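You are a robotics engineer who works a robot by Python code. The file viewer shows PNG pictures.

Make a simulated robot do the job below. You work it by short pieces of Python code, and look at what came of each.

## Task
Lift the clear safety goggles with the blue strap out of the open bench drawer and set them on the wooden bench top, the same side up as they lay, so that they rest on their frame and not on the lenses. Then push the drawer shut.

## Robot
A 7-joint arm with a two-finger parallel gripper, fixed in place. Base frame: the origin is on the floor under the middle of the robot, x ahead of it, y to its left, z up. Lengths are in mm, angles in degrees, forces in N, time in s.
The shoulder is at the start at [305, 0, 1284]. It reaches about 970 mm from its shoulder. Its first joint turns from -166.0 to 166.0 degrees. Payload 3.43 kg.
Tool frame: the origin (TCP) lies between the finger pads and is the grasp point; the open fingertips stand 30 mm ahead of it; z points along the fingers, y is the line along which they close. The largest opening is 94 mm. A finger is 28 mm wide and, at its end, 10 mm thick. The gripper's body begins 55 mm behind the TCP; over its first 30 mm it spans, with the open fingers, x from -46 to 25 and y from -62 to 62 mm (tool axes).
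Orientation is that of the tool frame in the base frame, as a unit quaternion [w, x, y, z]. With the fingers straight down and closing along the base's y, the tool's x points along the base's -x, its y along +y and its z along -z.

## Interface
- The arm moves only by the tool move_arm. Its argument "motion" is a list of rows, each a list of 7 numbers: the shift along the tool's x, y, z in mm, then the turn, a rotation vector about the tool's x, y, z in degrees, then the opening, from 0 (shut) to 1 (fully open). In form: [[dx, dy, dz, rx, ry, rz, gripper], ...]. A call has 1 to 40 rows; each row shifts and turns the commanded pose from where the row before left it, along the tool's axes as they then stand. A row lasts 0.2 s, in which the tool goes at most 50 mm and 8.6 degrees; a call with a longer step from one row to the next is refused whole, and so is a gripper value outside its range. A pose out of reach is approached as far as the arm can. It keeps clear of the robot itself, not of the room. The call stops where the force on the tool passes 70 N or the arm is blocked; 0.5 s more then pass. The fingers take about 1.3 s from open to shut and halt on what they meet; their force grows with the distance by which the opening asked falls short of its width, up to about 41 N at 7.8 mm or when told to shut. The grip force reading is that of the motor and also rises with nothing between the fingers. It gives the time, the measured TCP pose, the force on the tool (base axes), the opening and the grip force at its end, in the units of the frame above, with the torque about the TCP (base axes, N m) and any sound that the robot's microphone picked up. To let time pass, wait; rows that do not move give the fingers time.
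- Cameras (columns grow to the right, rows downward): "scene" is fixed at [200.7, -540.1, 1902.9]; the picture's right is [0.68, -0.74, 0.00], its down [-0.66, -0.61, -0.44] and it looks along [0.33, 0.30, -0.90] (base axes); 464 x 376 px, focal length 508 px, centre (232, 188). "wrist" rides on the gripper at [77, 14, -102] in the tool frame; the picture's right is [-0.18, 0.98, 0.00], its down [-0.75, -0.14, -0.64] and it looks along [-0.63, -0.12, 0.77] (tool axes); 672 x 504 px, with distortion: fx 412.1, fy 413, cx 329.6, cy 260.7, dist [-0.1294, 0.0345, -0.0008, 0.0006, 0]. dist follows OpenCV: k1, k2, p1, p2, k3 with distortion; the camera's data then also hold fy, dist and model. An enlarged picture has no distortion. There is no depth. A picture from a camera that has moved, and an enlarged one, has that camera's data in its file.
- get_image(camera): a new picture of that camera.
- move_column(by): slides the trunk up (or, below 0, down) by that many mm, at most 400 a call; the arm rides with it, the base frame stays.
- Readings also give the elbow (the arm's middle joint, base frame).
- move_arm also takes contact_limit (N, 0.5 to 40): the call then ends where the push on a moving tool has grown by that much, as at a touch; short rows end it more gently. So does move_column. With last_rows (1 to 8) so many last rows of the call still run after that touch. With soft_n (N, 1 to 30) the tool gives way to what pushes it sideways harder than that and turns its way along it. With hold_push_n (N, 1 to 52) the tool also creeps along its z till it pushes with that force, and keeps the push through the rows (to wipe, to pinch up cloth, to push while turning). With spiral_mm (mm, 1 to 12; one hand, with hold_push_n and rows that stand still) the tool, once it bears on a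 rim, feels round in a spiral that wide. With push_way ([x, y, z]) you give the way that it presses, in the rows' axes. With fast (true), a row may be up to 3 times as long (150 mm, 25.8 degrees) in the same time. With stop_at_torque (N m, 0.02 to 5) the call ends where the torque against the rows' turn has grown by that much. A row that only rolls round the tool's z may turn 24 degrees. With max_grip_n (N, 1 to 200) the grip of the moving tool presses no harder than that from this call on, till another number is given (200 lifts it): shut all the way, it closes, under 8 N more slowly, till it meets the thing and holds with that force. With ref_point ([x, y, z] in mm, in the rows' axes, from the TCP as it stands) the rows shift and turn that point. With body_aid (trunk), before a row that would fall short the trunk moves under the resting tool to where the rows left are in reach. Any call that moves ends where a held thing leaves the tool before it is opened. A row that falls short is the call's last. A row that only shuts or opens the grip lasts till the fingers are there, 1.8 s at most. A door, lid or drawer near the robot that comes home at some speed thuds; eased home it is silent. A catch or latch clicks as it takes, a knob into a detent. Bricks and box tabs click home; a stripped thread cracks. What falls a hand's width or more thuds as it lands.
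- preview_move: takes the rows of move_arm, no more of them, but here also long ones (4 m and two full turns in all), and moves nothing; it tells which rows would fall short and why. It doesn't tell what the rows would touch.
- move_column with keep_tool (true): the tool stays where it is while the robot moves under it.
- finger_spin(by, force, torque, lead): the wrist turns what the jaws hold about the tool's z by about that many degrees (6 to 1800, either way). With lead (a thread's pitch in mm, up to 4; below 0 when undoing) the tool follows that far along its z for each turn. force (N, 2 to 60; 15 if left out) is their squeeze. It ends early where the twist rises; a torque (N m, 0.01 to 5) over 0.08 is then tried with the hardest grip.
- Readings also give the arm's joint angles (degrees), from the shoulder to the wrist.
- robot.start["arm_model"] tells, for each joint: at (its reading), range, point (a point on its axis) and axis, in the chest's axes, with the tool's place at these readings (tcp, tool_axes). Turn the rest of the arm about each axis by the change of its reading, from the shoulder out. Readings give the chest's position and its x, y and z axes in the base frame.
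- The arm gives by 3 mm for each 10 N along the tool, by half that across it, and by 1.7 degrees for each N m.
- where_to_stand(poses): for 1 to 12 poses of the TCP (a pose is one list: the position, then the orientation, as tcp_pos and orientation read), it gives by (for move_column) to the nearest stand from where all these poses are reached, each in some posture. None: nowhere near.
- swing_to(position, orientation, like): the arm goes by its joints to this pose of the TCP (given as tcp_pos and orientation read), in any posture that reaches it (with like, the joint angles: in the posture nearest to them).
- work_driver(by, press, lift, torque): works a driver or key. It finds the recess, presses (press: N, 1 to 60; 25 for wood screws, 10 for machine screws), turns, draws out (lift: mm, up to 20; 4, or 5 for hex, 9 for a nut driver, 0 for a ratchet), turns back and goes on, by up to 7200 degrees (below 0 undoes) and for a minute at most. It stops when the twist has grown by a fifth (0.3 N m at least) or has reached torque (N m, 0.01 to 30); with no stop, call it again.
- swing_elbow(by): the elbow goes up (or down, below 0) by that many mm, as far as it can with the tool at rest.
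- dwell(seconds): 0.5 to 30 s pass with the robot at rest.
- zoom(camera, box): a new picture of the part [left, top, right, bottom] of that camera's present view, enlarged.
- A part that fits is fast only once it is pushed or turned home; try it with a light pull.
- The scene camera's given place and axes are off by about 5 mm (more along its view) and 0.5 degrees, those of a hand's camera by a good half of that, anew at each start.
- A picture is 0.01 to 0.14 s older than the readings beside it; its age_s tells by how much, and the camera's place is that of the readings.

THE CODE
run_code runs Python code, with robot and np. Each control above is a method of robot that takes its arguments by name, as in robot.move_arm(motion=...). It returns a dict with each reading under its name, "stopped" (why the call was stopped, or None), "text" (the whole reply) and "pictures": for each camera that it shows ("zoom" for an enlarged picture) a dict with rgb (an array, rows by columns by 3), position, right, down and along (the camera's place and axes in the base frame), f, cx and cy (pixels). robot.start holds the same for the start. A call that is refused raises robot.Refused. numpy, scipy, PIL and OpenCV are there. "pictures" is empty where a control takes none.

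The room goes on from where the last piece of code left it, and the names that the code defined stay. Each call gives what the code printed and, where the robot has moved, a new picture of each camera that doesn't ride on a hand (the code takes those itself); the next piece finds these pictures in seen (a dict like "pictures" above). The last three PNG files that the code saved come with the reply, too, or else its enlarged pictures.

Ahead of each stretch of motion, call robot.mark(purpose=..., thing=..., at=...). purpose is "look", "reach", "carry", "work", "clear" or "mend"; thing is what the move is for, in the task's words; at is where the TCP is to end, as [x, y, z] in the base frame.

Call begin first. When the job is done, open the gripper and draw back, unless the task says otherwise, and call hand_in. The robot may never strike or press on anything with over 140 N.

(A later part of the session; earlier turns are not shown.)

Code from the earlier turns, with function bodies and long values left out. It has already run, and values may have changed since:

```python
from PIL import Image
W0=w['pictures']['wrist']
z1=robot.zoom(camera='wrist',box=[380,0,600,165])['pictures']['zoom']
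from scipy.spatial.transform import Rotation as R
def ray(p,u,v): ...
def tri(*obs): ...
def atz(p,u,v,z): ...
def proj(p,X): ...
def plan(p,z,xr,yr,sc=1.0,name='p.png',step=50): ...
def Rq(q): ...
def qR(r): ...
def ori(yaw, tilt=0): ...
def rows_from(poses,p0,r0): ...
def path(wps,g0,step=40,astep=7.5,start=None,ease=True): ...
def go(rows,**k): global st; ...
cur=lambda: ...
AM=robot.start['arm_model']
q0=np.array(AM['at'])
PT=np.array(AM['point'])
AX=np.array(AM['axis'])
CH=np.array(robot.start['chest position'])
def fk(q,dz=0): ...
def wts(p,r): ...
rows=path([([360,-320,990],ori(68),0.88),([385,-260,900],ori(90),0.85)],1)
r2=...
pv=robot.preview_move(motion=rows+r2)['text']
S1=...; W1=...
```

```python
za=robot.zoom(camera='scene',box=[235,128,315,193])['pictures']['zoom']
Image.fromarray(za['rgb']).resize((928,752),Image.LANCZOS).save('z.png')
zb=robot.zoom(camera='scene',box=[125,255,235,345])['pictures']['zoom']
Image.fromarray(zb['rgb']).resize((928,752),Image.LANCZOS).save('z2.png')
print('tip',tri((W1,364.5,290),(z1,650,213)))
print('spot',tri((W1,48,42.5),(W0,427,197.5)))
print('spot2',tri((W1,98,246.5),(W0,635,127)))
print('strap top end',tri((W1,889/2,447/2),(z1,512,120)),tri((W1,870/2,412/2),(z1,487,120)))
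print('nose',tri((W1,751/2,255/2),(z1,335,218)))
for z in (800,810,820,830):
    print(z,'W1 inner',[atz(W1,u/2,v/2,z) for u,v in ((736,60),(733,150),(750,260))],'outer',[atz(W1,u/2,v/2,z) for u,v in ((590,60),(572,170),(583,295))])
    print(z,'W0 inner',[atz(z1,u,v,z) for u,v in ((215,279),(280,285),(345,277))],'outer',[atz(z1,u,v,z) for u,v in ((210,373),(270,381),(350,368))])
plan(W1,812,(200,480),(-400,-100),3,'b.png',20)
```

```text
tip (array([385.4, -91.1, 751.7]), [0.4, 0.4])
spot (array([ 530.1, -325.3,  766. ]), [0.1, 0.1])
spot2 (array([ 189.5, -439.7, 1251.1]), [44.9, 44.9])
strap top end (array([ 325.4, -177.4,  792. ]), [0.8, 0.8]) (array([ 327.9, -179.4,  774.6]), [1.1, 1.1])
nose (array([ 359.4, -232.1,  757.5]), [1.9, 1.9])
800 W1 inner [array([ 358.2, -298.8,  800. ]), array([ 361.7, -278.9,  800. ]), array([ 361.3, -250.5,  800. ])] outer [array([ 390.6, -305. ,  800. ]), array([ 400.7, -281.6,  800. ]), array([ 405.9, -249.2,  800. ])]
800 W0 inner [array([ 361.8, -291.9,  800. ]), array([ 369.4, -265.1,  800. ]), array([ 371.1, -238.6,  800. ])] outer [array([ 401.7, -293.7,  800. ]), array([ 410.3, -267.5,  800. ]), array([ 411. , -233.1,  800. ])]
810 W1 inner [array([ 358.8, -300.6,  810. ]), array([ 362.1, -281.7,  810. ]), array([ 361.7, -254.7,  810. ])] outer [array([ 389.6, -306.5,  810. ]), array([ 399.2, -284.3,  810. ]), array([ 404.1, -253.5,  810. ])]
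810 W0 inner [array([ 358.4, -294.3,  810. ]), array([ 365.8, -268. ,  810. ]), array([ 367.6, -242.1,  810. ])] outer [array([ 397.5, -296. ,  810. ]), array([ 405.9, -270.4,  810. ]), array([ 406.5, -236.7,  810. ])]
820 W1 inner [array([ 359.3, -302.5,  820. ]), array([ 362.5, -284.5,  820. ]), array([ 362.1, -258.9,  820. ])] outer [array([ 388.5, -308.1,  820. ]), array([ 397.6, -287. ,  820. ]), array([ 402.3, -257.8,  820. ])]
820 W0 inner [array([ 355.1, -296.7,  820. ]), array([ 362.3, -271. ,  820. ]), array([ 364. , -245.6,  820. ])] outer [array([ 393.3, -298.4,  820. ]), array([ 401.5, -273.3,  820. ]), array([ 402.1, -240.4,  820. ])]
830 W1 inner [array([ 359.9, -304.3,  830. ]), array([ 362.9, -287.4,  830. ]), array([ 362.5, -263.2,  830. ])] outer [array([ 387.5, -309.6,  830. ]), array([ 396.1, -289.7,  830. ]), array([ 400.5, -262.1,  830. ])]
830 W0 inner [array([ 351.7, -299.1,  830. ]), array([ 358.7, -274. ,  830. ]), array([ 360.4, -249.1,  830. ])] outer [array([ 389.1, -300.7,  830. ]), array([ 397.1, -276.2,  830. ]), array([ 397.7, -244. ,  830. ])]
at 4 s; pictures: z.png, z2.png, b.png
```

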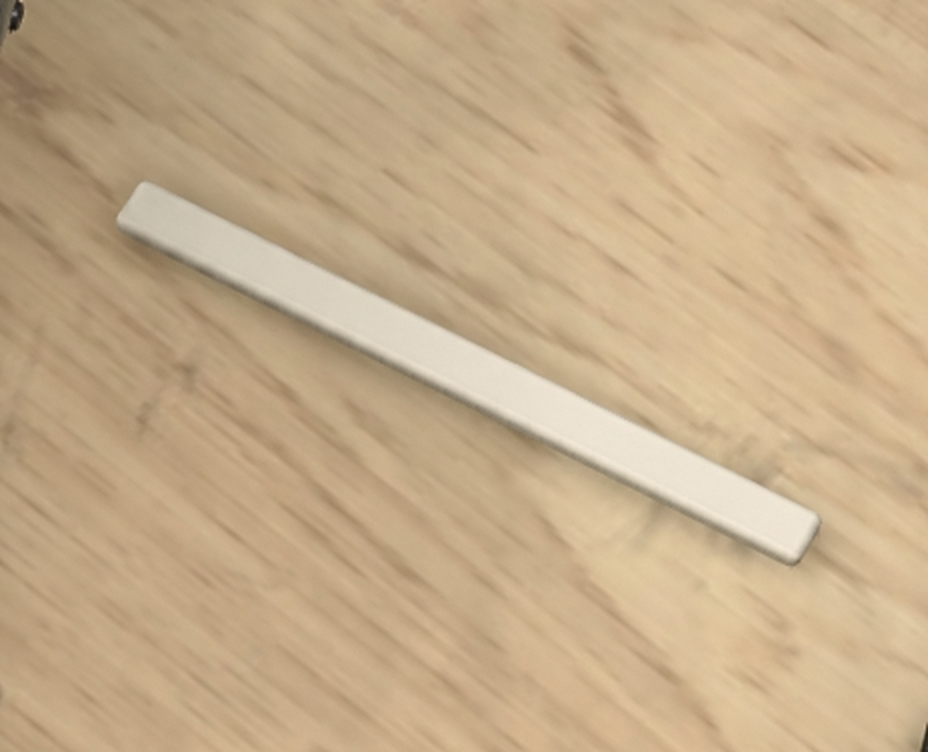

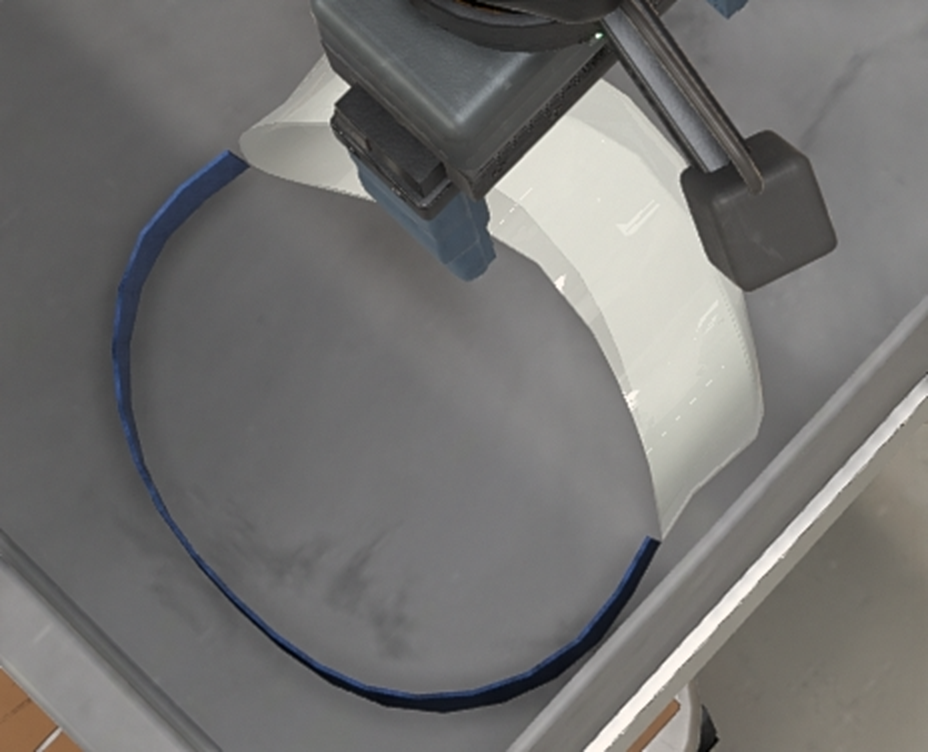

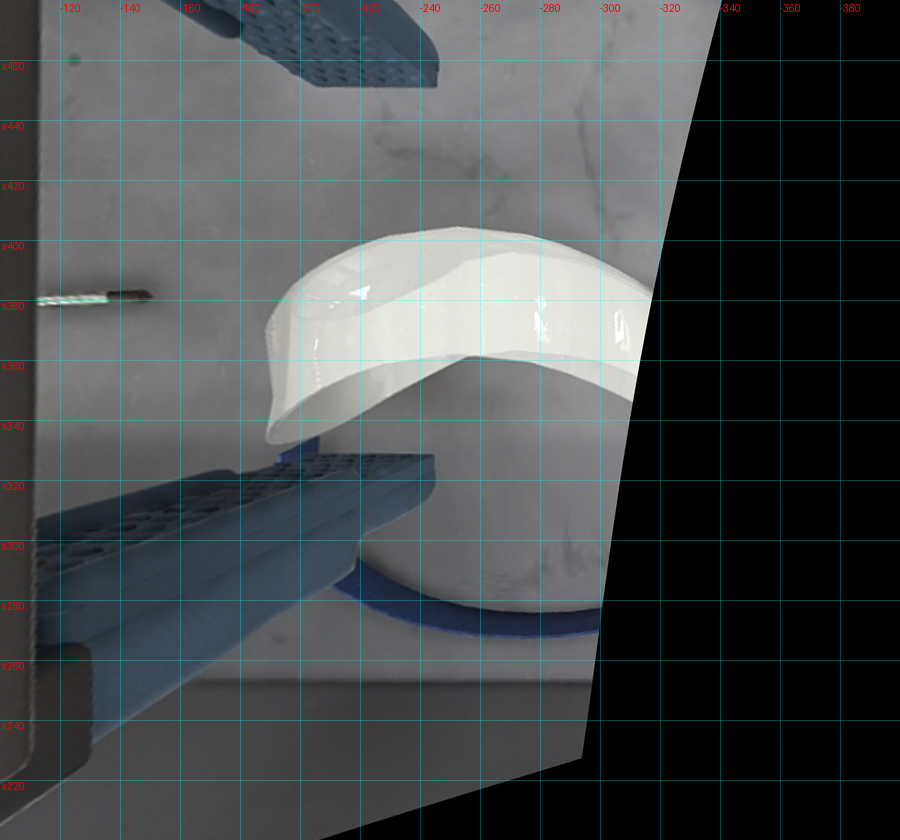

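```python
plan(W0,898,(450,1000),(-1150,-100),1.2,'a.png')
zc=robot.zoom(camera='scene',box=[330,180,464,376])['pictures']['zoom']
print(zc['rgb'].shape)
Image.fromarray(zc['rgb']).resize((zc['rgb'].shape[1]*2,zc['rgb'].shape[0]*2),Image.LANCZOS).save('z.png')
plan(zc,898,(500,900),(-850,-400),2.4,'b.png',25)
for th in (30,45,60,75,90):
    p=np.array([650,-660])+58*np.array([np.cos(np.radians(th)),np.sin(np.radians(th))])
    rr=path([([382,-257,812],ori(90),.85),([392,-257,880],ori(90),.85),([470,-300,1000],ori(90+th*.2),.85),([*p,1010],ori(90+th),.85),([*p,964],ori(90+th),.85)],.85)
    print(th,p.round(),wts([*p,966],ori(90+th)),len(rr),robot.preview_move(motion=rr)['text'])
print([atz(zb,u/2,v/2,z) for u,v,z in ((228,152,792),(655,538,792),(240,145,790),(660,538,790),(762,415,790),(115,340,775),(150,490,770),(220,590,770),(440,708,775))])
```

```text
(376, 464, 3)
30 [ 700. -631.] by: None 23 every row is in reach
45 [ 691. -619.] by: None 22 every row is in reach
60 [ 679. -610.] by: -100.0 22 every row is in reach
75 [ 665. -604.] by: -100.0 21 every row is in reach
90 [ 650. -602.] by: -100.0 20 every row is in reach
[array([ 326.6, -179.2,  792. ]), array([ 330.4, -335.6,  792. ]), array([ 330.4, -179.5,  790. ]), array([ 331.5, -336.2,  790. ]), array([ 372.6, -333.7,  790. ]), array([ 272.2, -189.2,  775. ]), array([ 251.4, -224.1,  770. ]), array([ 246. , -256.8,  770. ]), array([ 263.6, -321.7,  775. ])]
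at 4 s; pictures: scene, a.png, z.png, b.png
```

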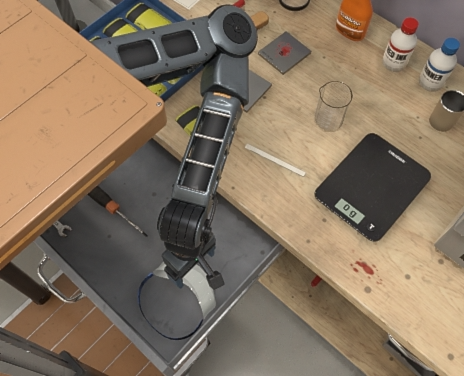

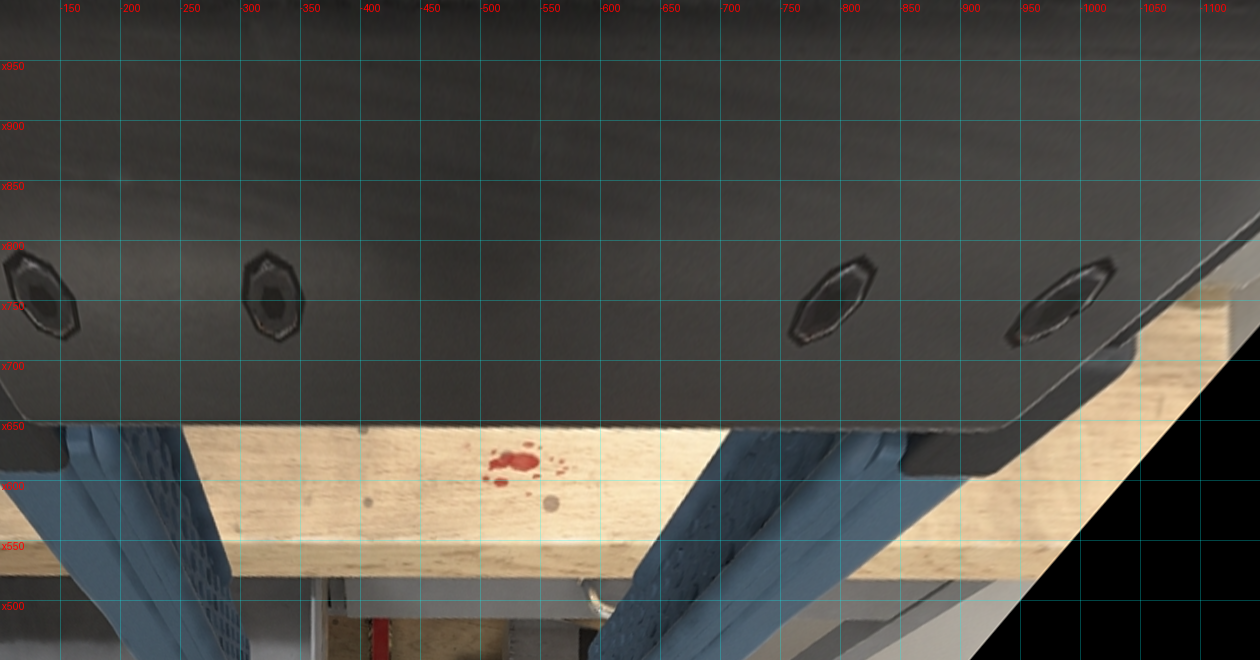

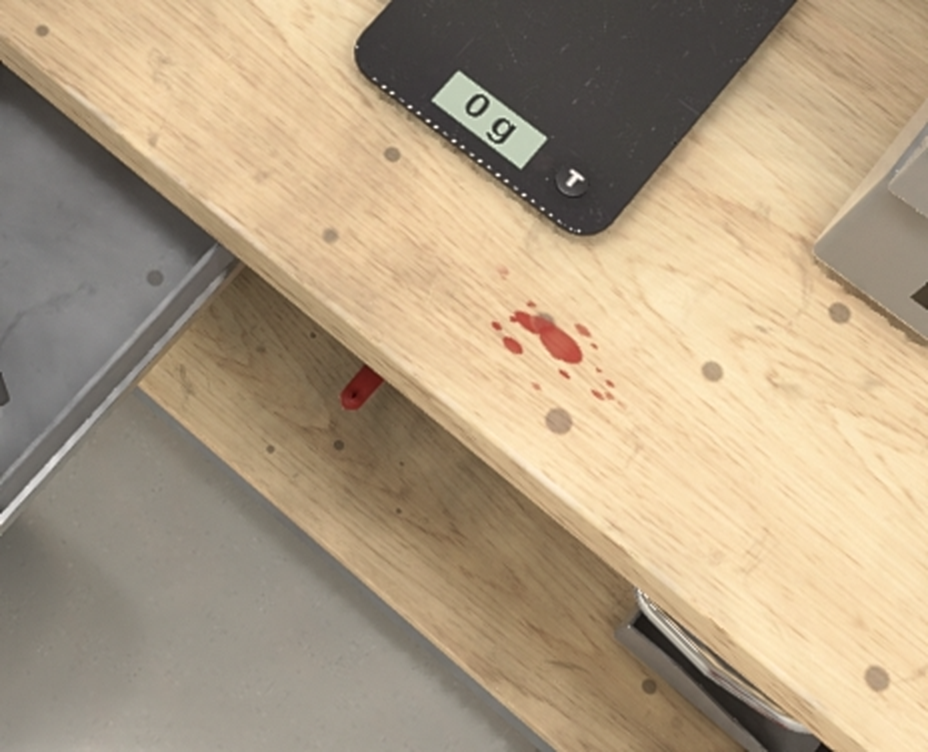

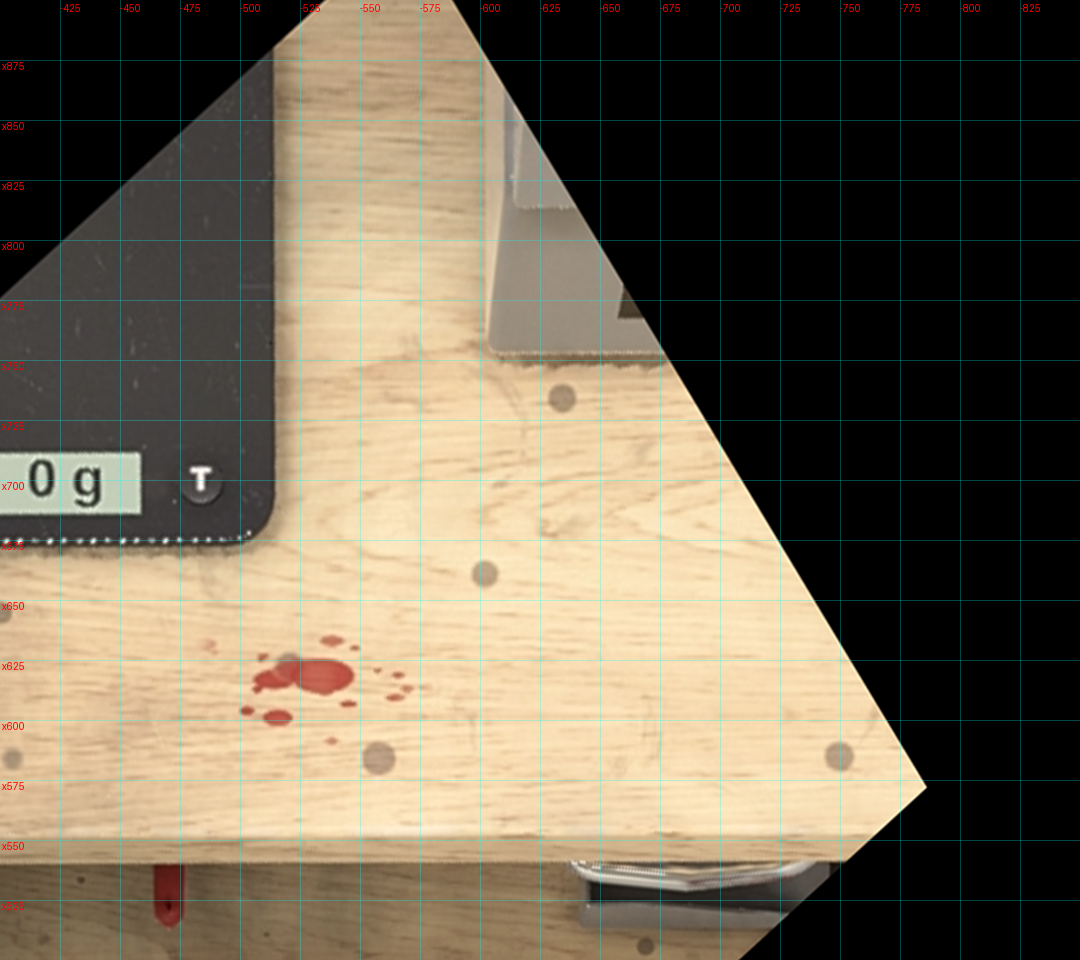

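```python
robot.mark(purpose='reach',thing='safety goggles',at=[382,-257,809])
rows=path([([382,-257,809],ori(90),0.72)],0.85,step=28)
r=go(rows+[[0,0,0,0,0,0,0]],max_grip_n=15)
W2=robot.get_image(camera='wrist')['pictures']['wrist']
Image.fromarray(W2['rgb']).resize((1344,1008),Image.LANCZOS).save('w.png')
zb2=robot.zoom(camera='scene',box=[125,255,235,345])['pictures']['zoom']
Image.fromarray(zb2['rgb']).resize((928,752),Image.LANCZOS).save('z2.png')
```

```text
time: 8.3
tcp_pos: [383.2, -259.1, 809.2]
orientation: [0.001, -0.706, 0.708, -0.001]
contact_force: [0.0, -0.1, 1.1]
moment: [0.06, -0.04, 0.0]
width: 47.9
grip_force: 12.1
joint angles: [6.0, 69.6, 130.9, 132.5, 133.7, 77.8, -61.1]
elbow: [667.0, -69.1, 1117.9]
joints allow a turn about the tool's z of: [260.0, -160.0]
trunk travel left (down, up): [-399.0, 91.0]
chest position: [306.7, -0.8, 1282.7]
chest axes: [[1.0, 0.0, -0.0014], [0.0, 1.0, 0.0002], [0.0014, -0.0002, 1.0]]
at 8 s; pictures: scene, w.png, z2.png
```

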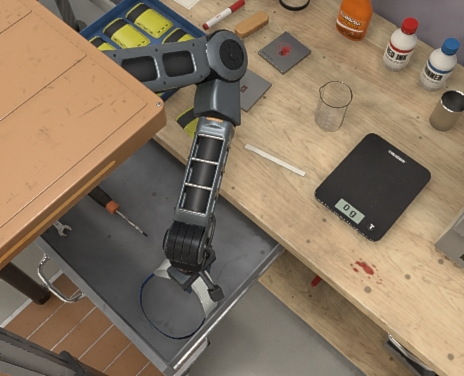

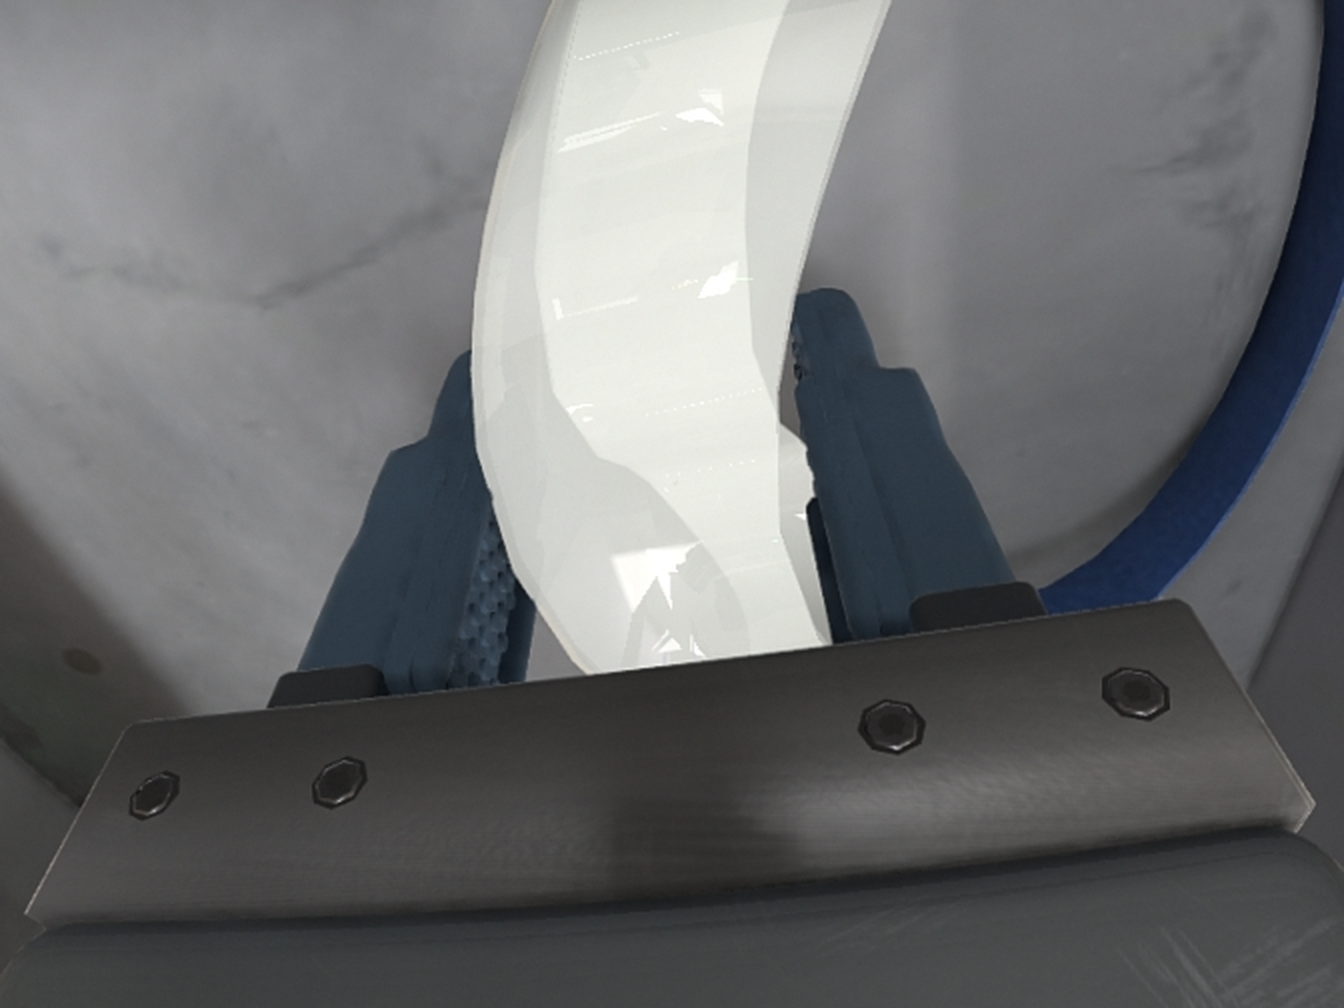

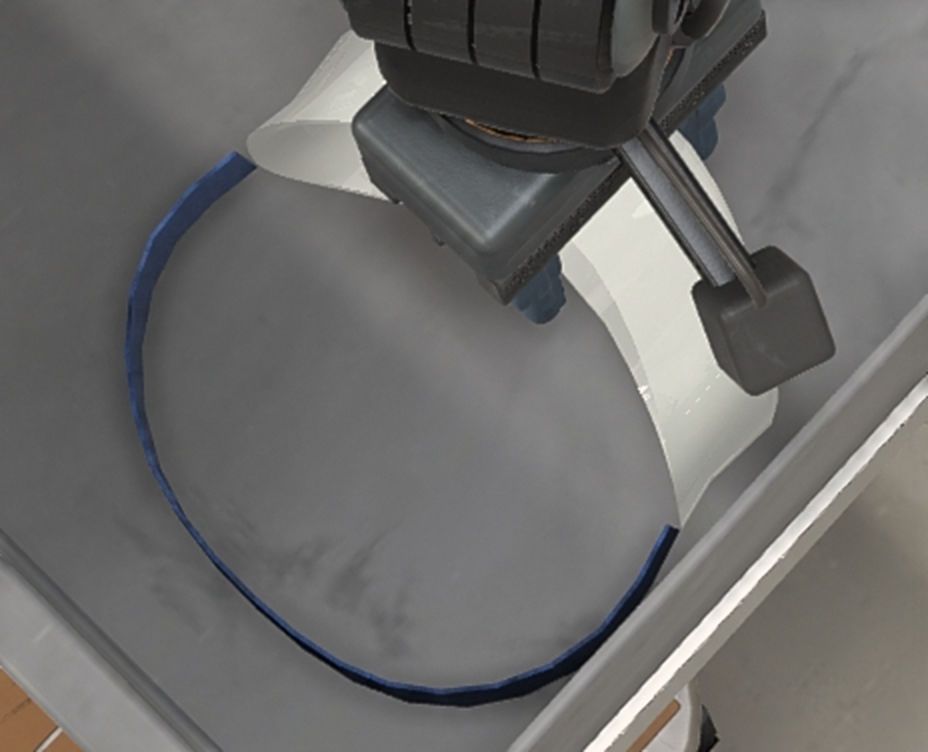

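```python
rows=path([([387,-254,870],ori(90),0),([402,-258,930],ori(92),0),([450,-330,1005],ori(115),0),([560,-510,1015],ori(160),0),([648,-604,990],ori(180),0)],0,step=32,astep=7)
pv=robot.preview_move(motion=rows)['text'];print(len(rows),pv)
if pv.startswith('every'):
    robot.mark(purpose='carry',thing='safety goggles',at=[648,-604,961])
    r=go(rows)
    W3=robot.get_image(camera='wrist')['pictures']['wrist'];S3=robot.get_image(camera='scene')['pictures']['scene']
    Image.fromarray(W3['rgb']).resize((1344,1008),Image.LANCZOS).save('w.png')
    Image.fromarray(S3['rgb']).resize((1392,1128),Image.LANCZOS).save('s.png')
    plan(W3,898,(450,850),(-850,-400),2.4,'b.png',25)
```

```text
20 every row is in reach
time: 13.2
tcp_pos: [636.3, -599.9, 986.2]
orientation: [0.04, 0.997, 0.011, 0.058]
contact_force: [-2.5, 2.1, -0.4]
moment: [-0.2, -0.41, 0.14]
width: 47.9
grip_force: 12.3
joint angles: [28.7, 82.8, 93.6, 71.3, 103.3, 80.9, -102.8]
elbow: [635.7, -229.0, 1229.5]
joints allow a turn about the tool's z of: [270.0, -70.0]
trunk travel left (down, up): [-399.0, 91.0]
chest position: [307.2, -1.0, 1283.1]
chest axes: [[1.0, -0.0001, -0.0014], [0.0001, 1.0, 0.0007], [0.0014, -0.0007, 1.0]]
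stops so far: 1, the hardest at 86 N
stopped in row 20: the force on the tool passed its limit at 86 N (the readings are from after the stop); the commanded pose is now the measured one
at 13 s; hardest force stop 86 N; pictures: scene, w.png, s.png, b.png
```

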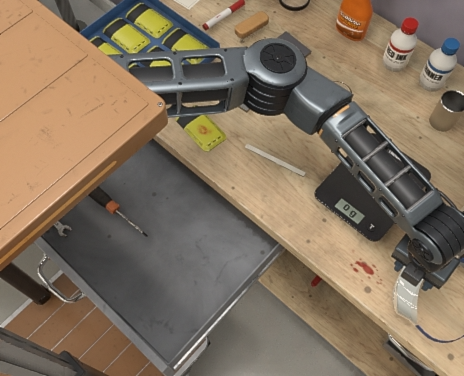

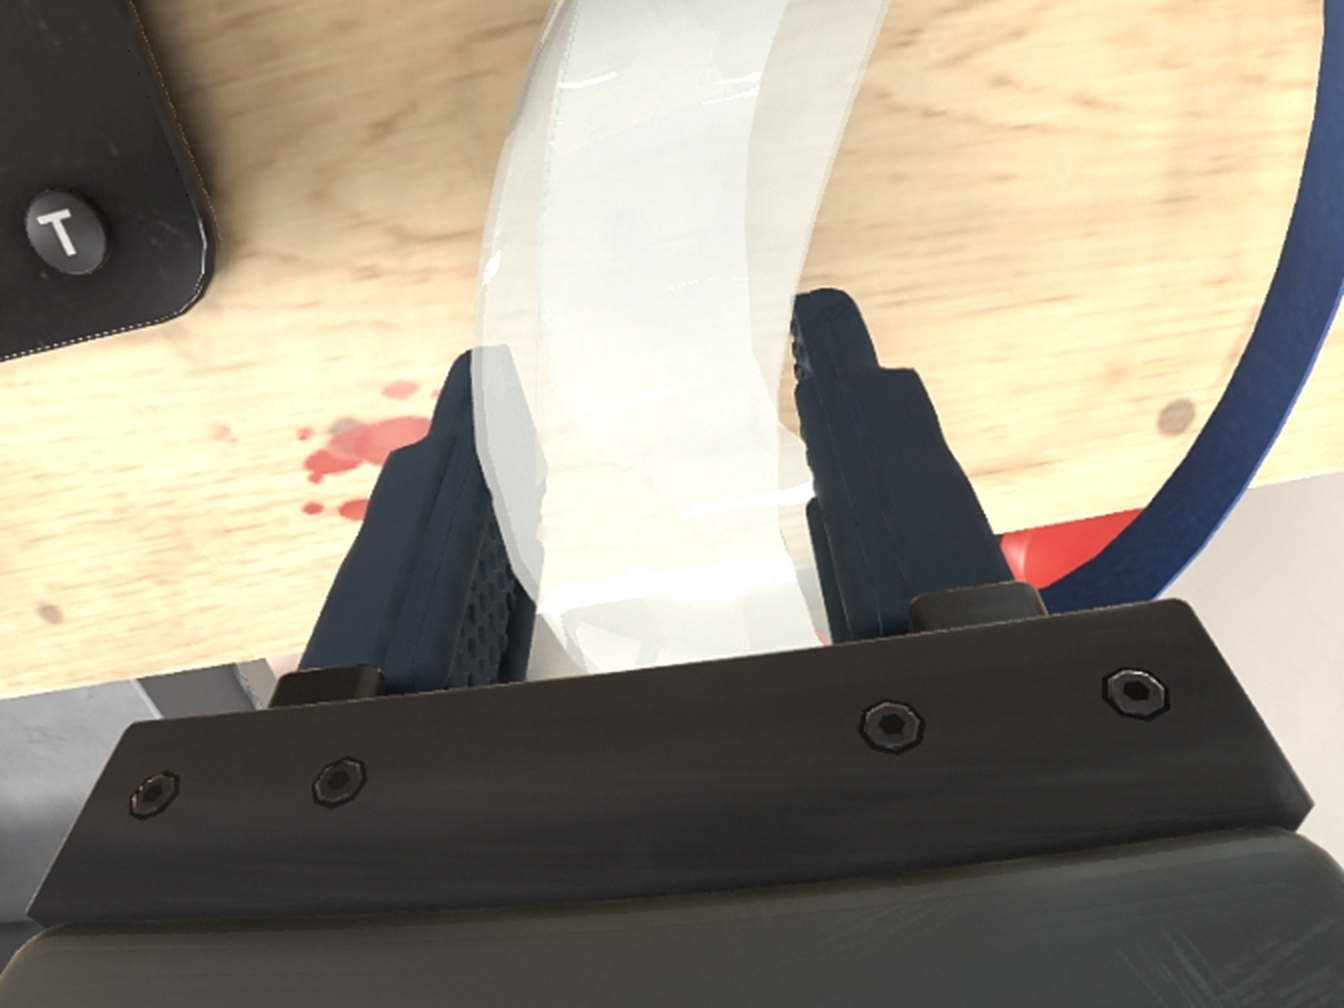

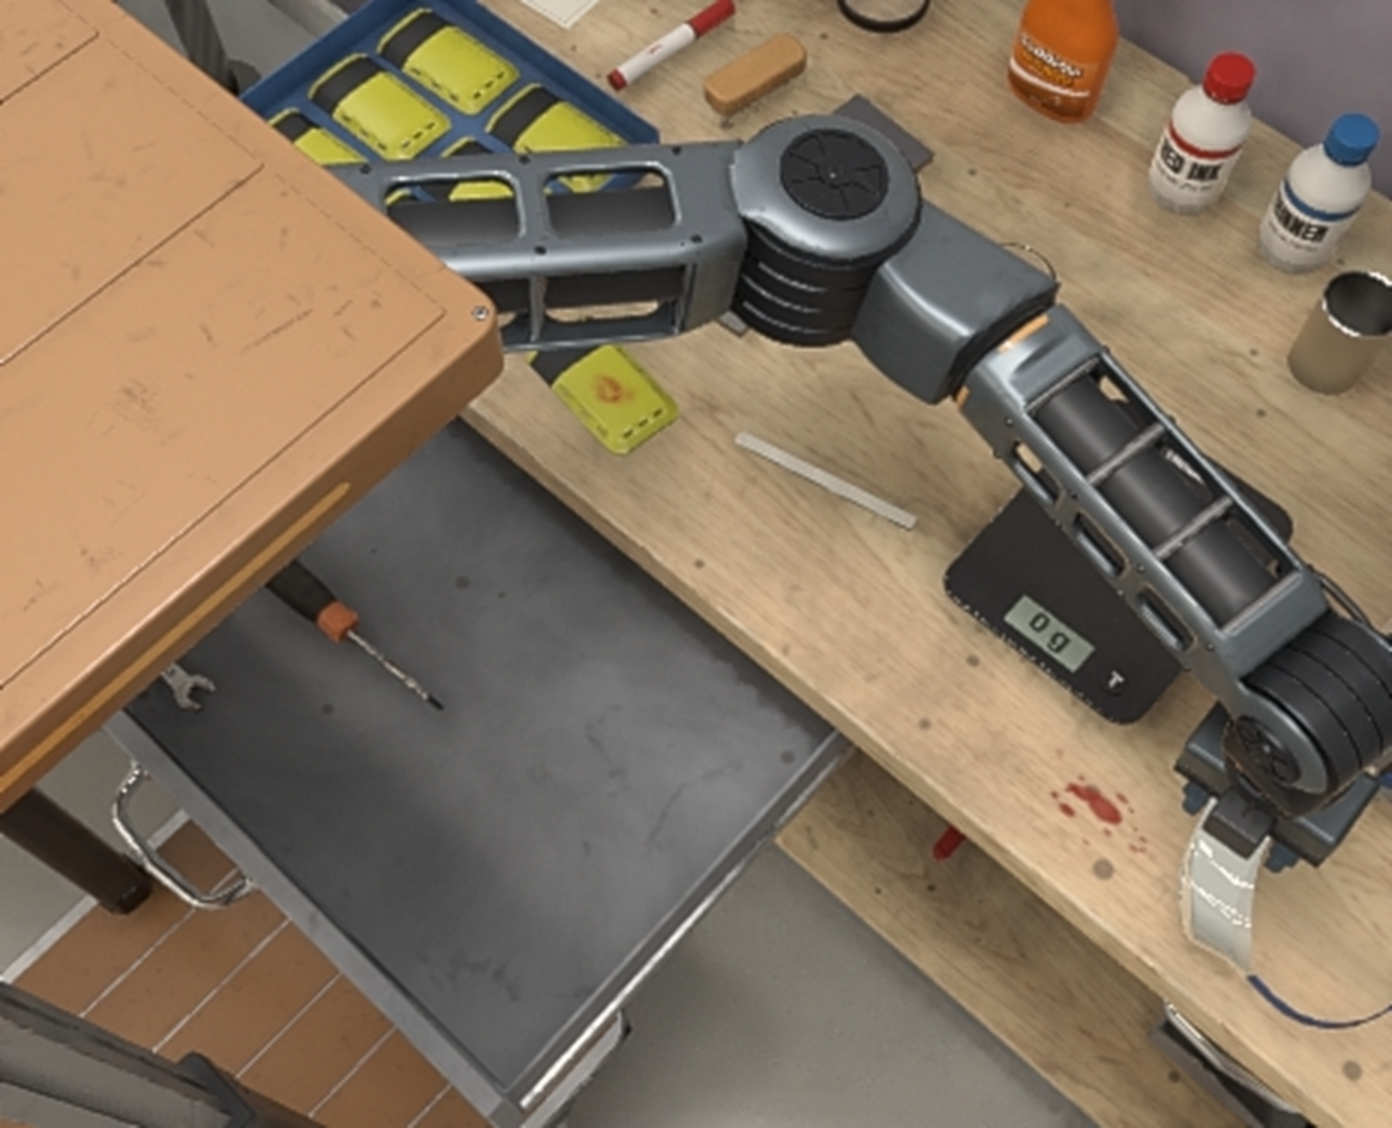

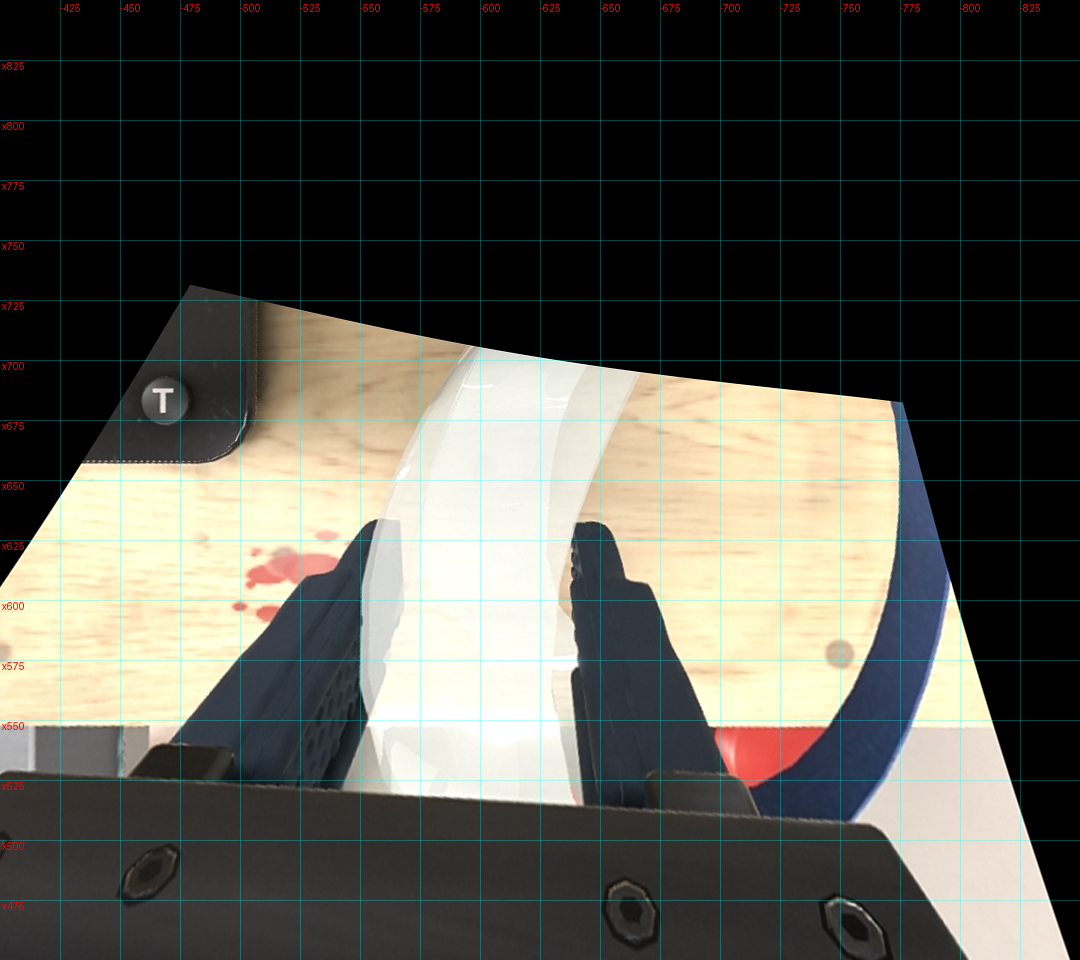

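```python
print(W3['position'])
print('C',tri((W3,24.5,306),(W0,384.5,294)),tri((W3,24.5,306),(zc,164.5,117.5)))
print('drop',tri((W3,199.5,193.5),(W0,305,313.5)),tri((W3,199.5,193.5),(zc,291,164.5)))
print('B',tri((W3,588,207.5),(zc,438,339)))
print('T',tri((W3,30,115),(zc,286,90)))
zd=robot.zoom(camera='scene',box=[370,200,464,350])['pictures']['zoom']
Image.fromarray(zd['rgb']).resize((1160,940),Image.LANCZOS).save('z.png')
Image.fromarray(zc['rgb'][30:190,380:464]).resize((504,960),Image.LANCZOS).save('z2.png')
# goggles outline in the tool frame, from the picture at the grasp
pg=np.array([383.2,-259.1,809.2]);rg=Rq([0.001,-0.706,0.708,-0.001])
out=[(246,145,790),(236,152,792),(180,192,785),(148,240,780),(125,340,775),(140,450,772),(185,535,770),(270,632,770),(370,690,772),(470,705,775),(570,675,780),(640,605,785),(676,530,792),(775,415,790)]
for u,v,z in out: print(rg.inv().apply(atz(zb2,u/2,v/2,z)-pg).round(0))
print('cam');
for u,v in ((692,300),(775,247),(835,350),(750,393)): print(rg.inv().apply(atz(zb2,u/2,v/2,809+115)-pg).round(0))
print('body');
for u,v in ((352,125),(497,275),(765,35)): print(rg.inv().apply(atz(zb2,u/2,v/2,809+80)-pg).round(0))
print('strap W2',[rg.inv().apply(atz(W2,u/2,v/2,z)-pg).round(0) for u,v,z in ((1322,10,751),(1290,250,751),(1342,300,770),(1250,480,770))])
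print('floor',tri((W2,40,329.5),(W1,98,246.5)),tri((W2,130,150),(W1,190,90)),tri((W1,48,42.5),(S1,262,252)),tri((W1,190,90),(W2,130,150),(W0,455,133)))
```

```text
[ 701.3 -604.7 1097.6]
C (array([ 580.2, -405.5,  901. ]), [1.6, 1.6]) (array([ 581.7, -405.5,  902.9]), [0.0, 0.0])
drop (array([ 620.1, -525.5,  875.6]), [2.9, 2.9]) (array([ 630.2, -538.2,  905.2]), [0.3, 0.3])
B (array([ 581.9, -747.2,  903.5]), [1.3, 1.3])
T (array([ 686.6, -485.5,  924.4]), [0.4, 0.4])
[-78.  52.  19.]
[-78.  55.  17.]
[-83.  73.  24.]
[-82.  87.  29.]
[-68. 109.  34.]
[-44. 127.  37.]
[-19. 134.  39.]
[ 16. 136.  39.]
[ 46. 129.  37.]
[ 68. 114.  34.]
[83. 91. 29.]
[84. 67. 24.]
[79. 48. 17.]
[77.  8. 19.]
cam
[  69.   22. -115.]
[  75.   -0. -115.]
[ 102.    8. -115.]
[  94.   29. -115.]
body
[-31.  42. -80.]
[ 22.  44. -80.]
[ 28. -44. -80.]
strap W2 [array([ 40., 129.,  58.]), array([ -7., 135.,  58.]), array([ -9., 135.,  39.]), array([-53., 127.,  39.])]
floor (array([ 592.5, -176.6,  747.4]), [0.0, 0.0]) (array([ 467.9, -277.8,  748.1]), [0.6, 0.6]) (array([ 545.6, -322.3,  744.4]), [2.2, 2.2]) (array([ 455.3, -281.3,  758.5]), [7.8, 5.7, 13.3])
at 13 s; pictures: z.png, z2.png
```

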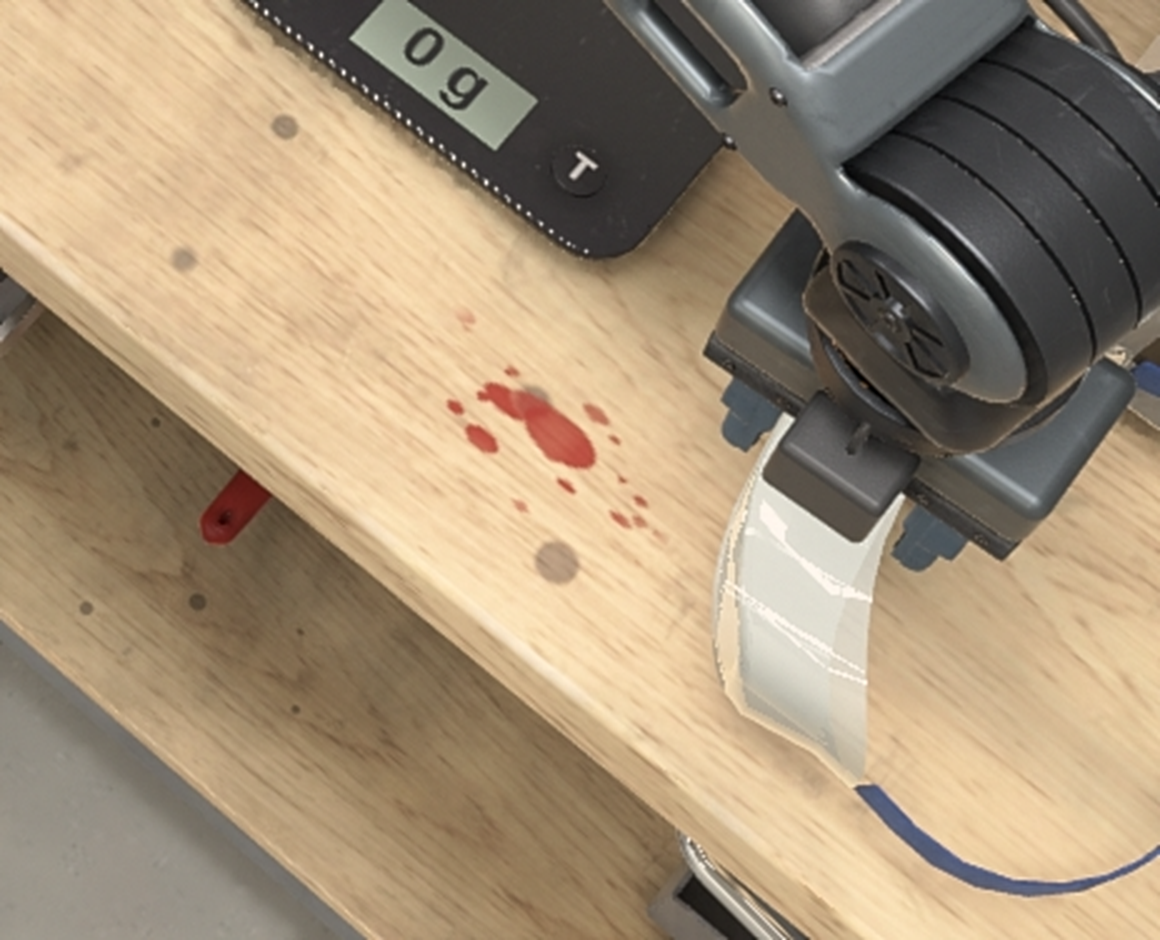

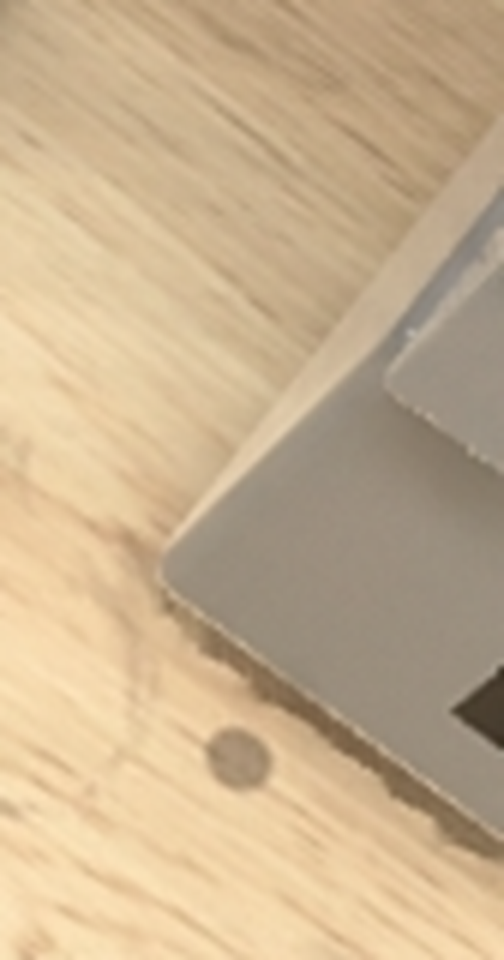

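```python
rows=path([([613,-598,987],ori(190),0),([610,-607,975],ori(215),0)],0,step=8,astep=4.5)
pv=robot.preview_move(motion=rows)['text'];print(len(rows),pv)
p,rr=cur()
for row in rows:
    p=p+rr.apply(row[:3]);rr=rr*R.from_rotvec(row[3:6],degrees=True)
    print(p.round(),(p+rr.apply([102,8,-115])).round(),(p+rr.apply([96,29,-115])).round(),(p+rr.apply([0,136,62])).round(),(p+rr.apply([-55,15,62])).round())
if pv.startswith('every'):
    robot.mark(purpose='mend',thing='safety goggles',at=[610,-607,975])
    r=go(rows,contact_limit=8)
    W4=robot.get_image(camera='wrist')['pictures']['wrist']
    Image.fromarray(W4['rgb']).resize((1344,1008),Image.LANCZOS).save('w.png')
    ze=robot.zoom(camera='scene',box=[330,180,464,376])['pictures']['zoom']
    Image.fromarray(ze['rgb']).resize((928,752),Image.LANCZOS).save('z.png')
    plan(W4,901,(450,850),(-850,-400),2.4,'b.png',25)
```

```text
10 every row is in reach
[ 631. -599.  987.] [ 722. -595. 1111.] [ 717. -616. 1112.] [ 643. -739.  934.] [ 583. -621.  921.]
[ 622. -598.  987.] [ 717. -592. 1108.] [ 713. -614. 1108.] [ 638. -736.  931.] [ 572. -621.  923.]
[ 615. -598.  987.] [ 714. -590. 1104.] [ 711. -611. 1105.] [ 636. -733.  927.] [ 564. -622.  924.]
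[ 613. -598.  987.] [ 714. -585. 1102.] [ 712. -607. 1102.] [ 640. -731.  925.] [ 562. -624.  925.]
[ 612. -599.  986.] [ 712. -578. 1101.] [ 712. -600. 1101.] [ 649. -729.  924.] [ 563. -628.  924.]
[ 611. -600.  985.] [ 710. -572. 1100.] [ 711. -594. 1100.] [ 658. -727.  923.] [ 565. -633.  923.]
[ 611. -601.  983.] [ 707. -566. 1098.] [ 710. -588. 1098.] [ 667. -725.  921.] [ 567. -637.  921.]
[ 610. -603.  980.] [ 704. -561. 1095.] [ 708. -583. 1095.] [ 675. -722.  918.] [ 569. -643.  918.]
[ 610. -606.  977.] [ 700. -557. 1092.] [ 706. -578. 1092.] [ 684. -720.  915.] [ 572. -648.  915.]
[ 610. -607.  975.] [ 698. -555. 1090.] [ 705. -576. 1090.] [ 688. -718.  913.] [ 574. -651.  913.]
time: 16.5
tcp_pos: [609.6, -607.5, 974.4]
orientation: [-0.002, 0.953, 0.302, -0.006]
contact_force: [0.1, -0.2, -0.8]
moment: [0.02, 0.0, 0.0]
width: 47.9
grip_force: 12.2
joint angles: [32.8, 80.5, 90.7, 64.1, 97.6, 85.3, -132.5]
elbow: [618.9, -247.7, 1217.3]
joints allow a turn about the tool's z of: [300.0, -40.0]
trunk travel left (down, up): [-399.0, 91.0]
chest position: [306.9, -0.8, 1282.9]
chest axes: [[1.0, 0.0, -0.0015], [0.0, 1.0, 0.0008], [0.0015, -0.0008, 1.0]]
stops so far: 1, the hardest at 86 N
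at 17 s; pictures: scene, w.png, z.png, b.png
```

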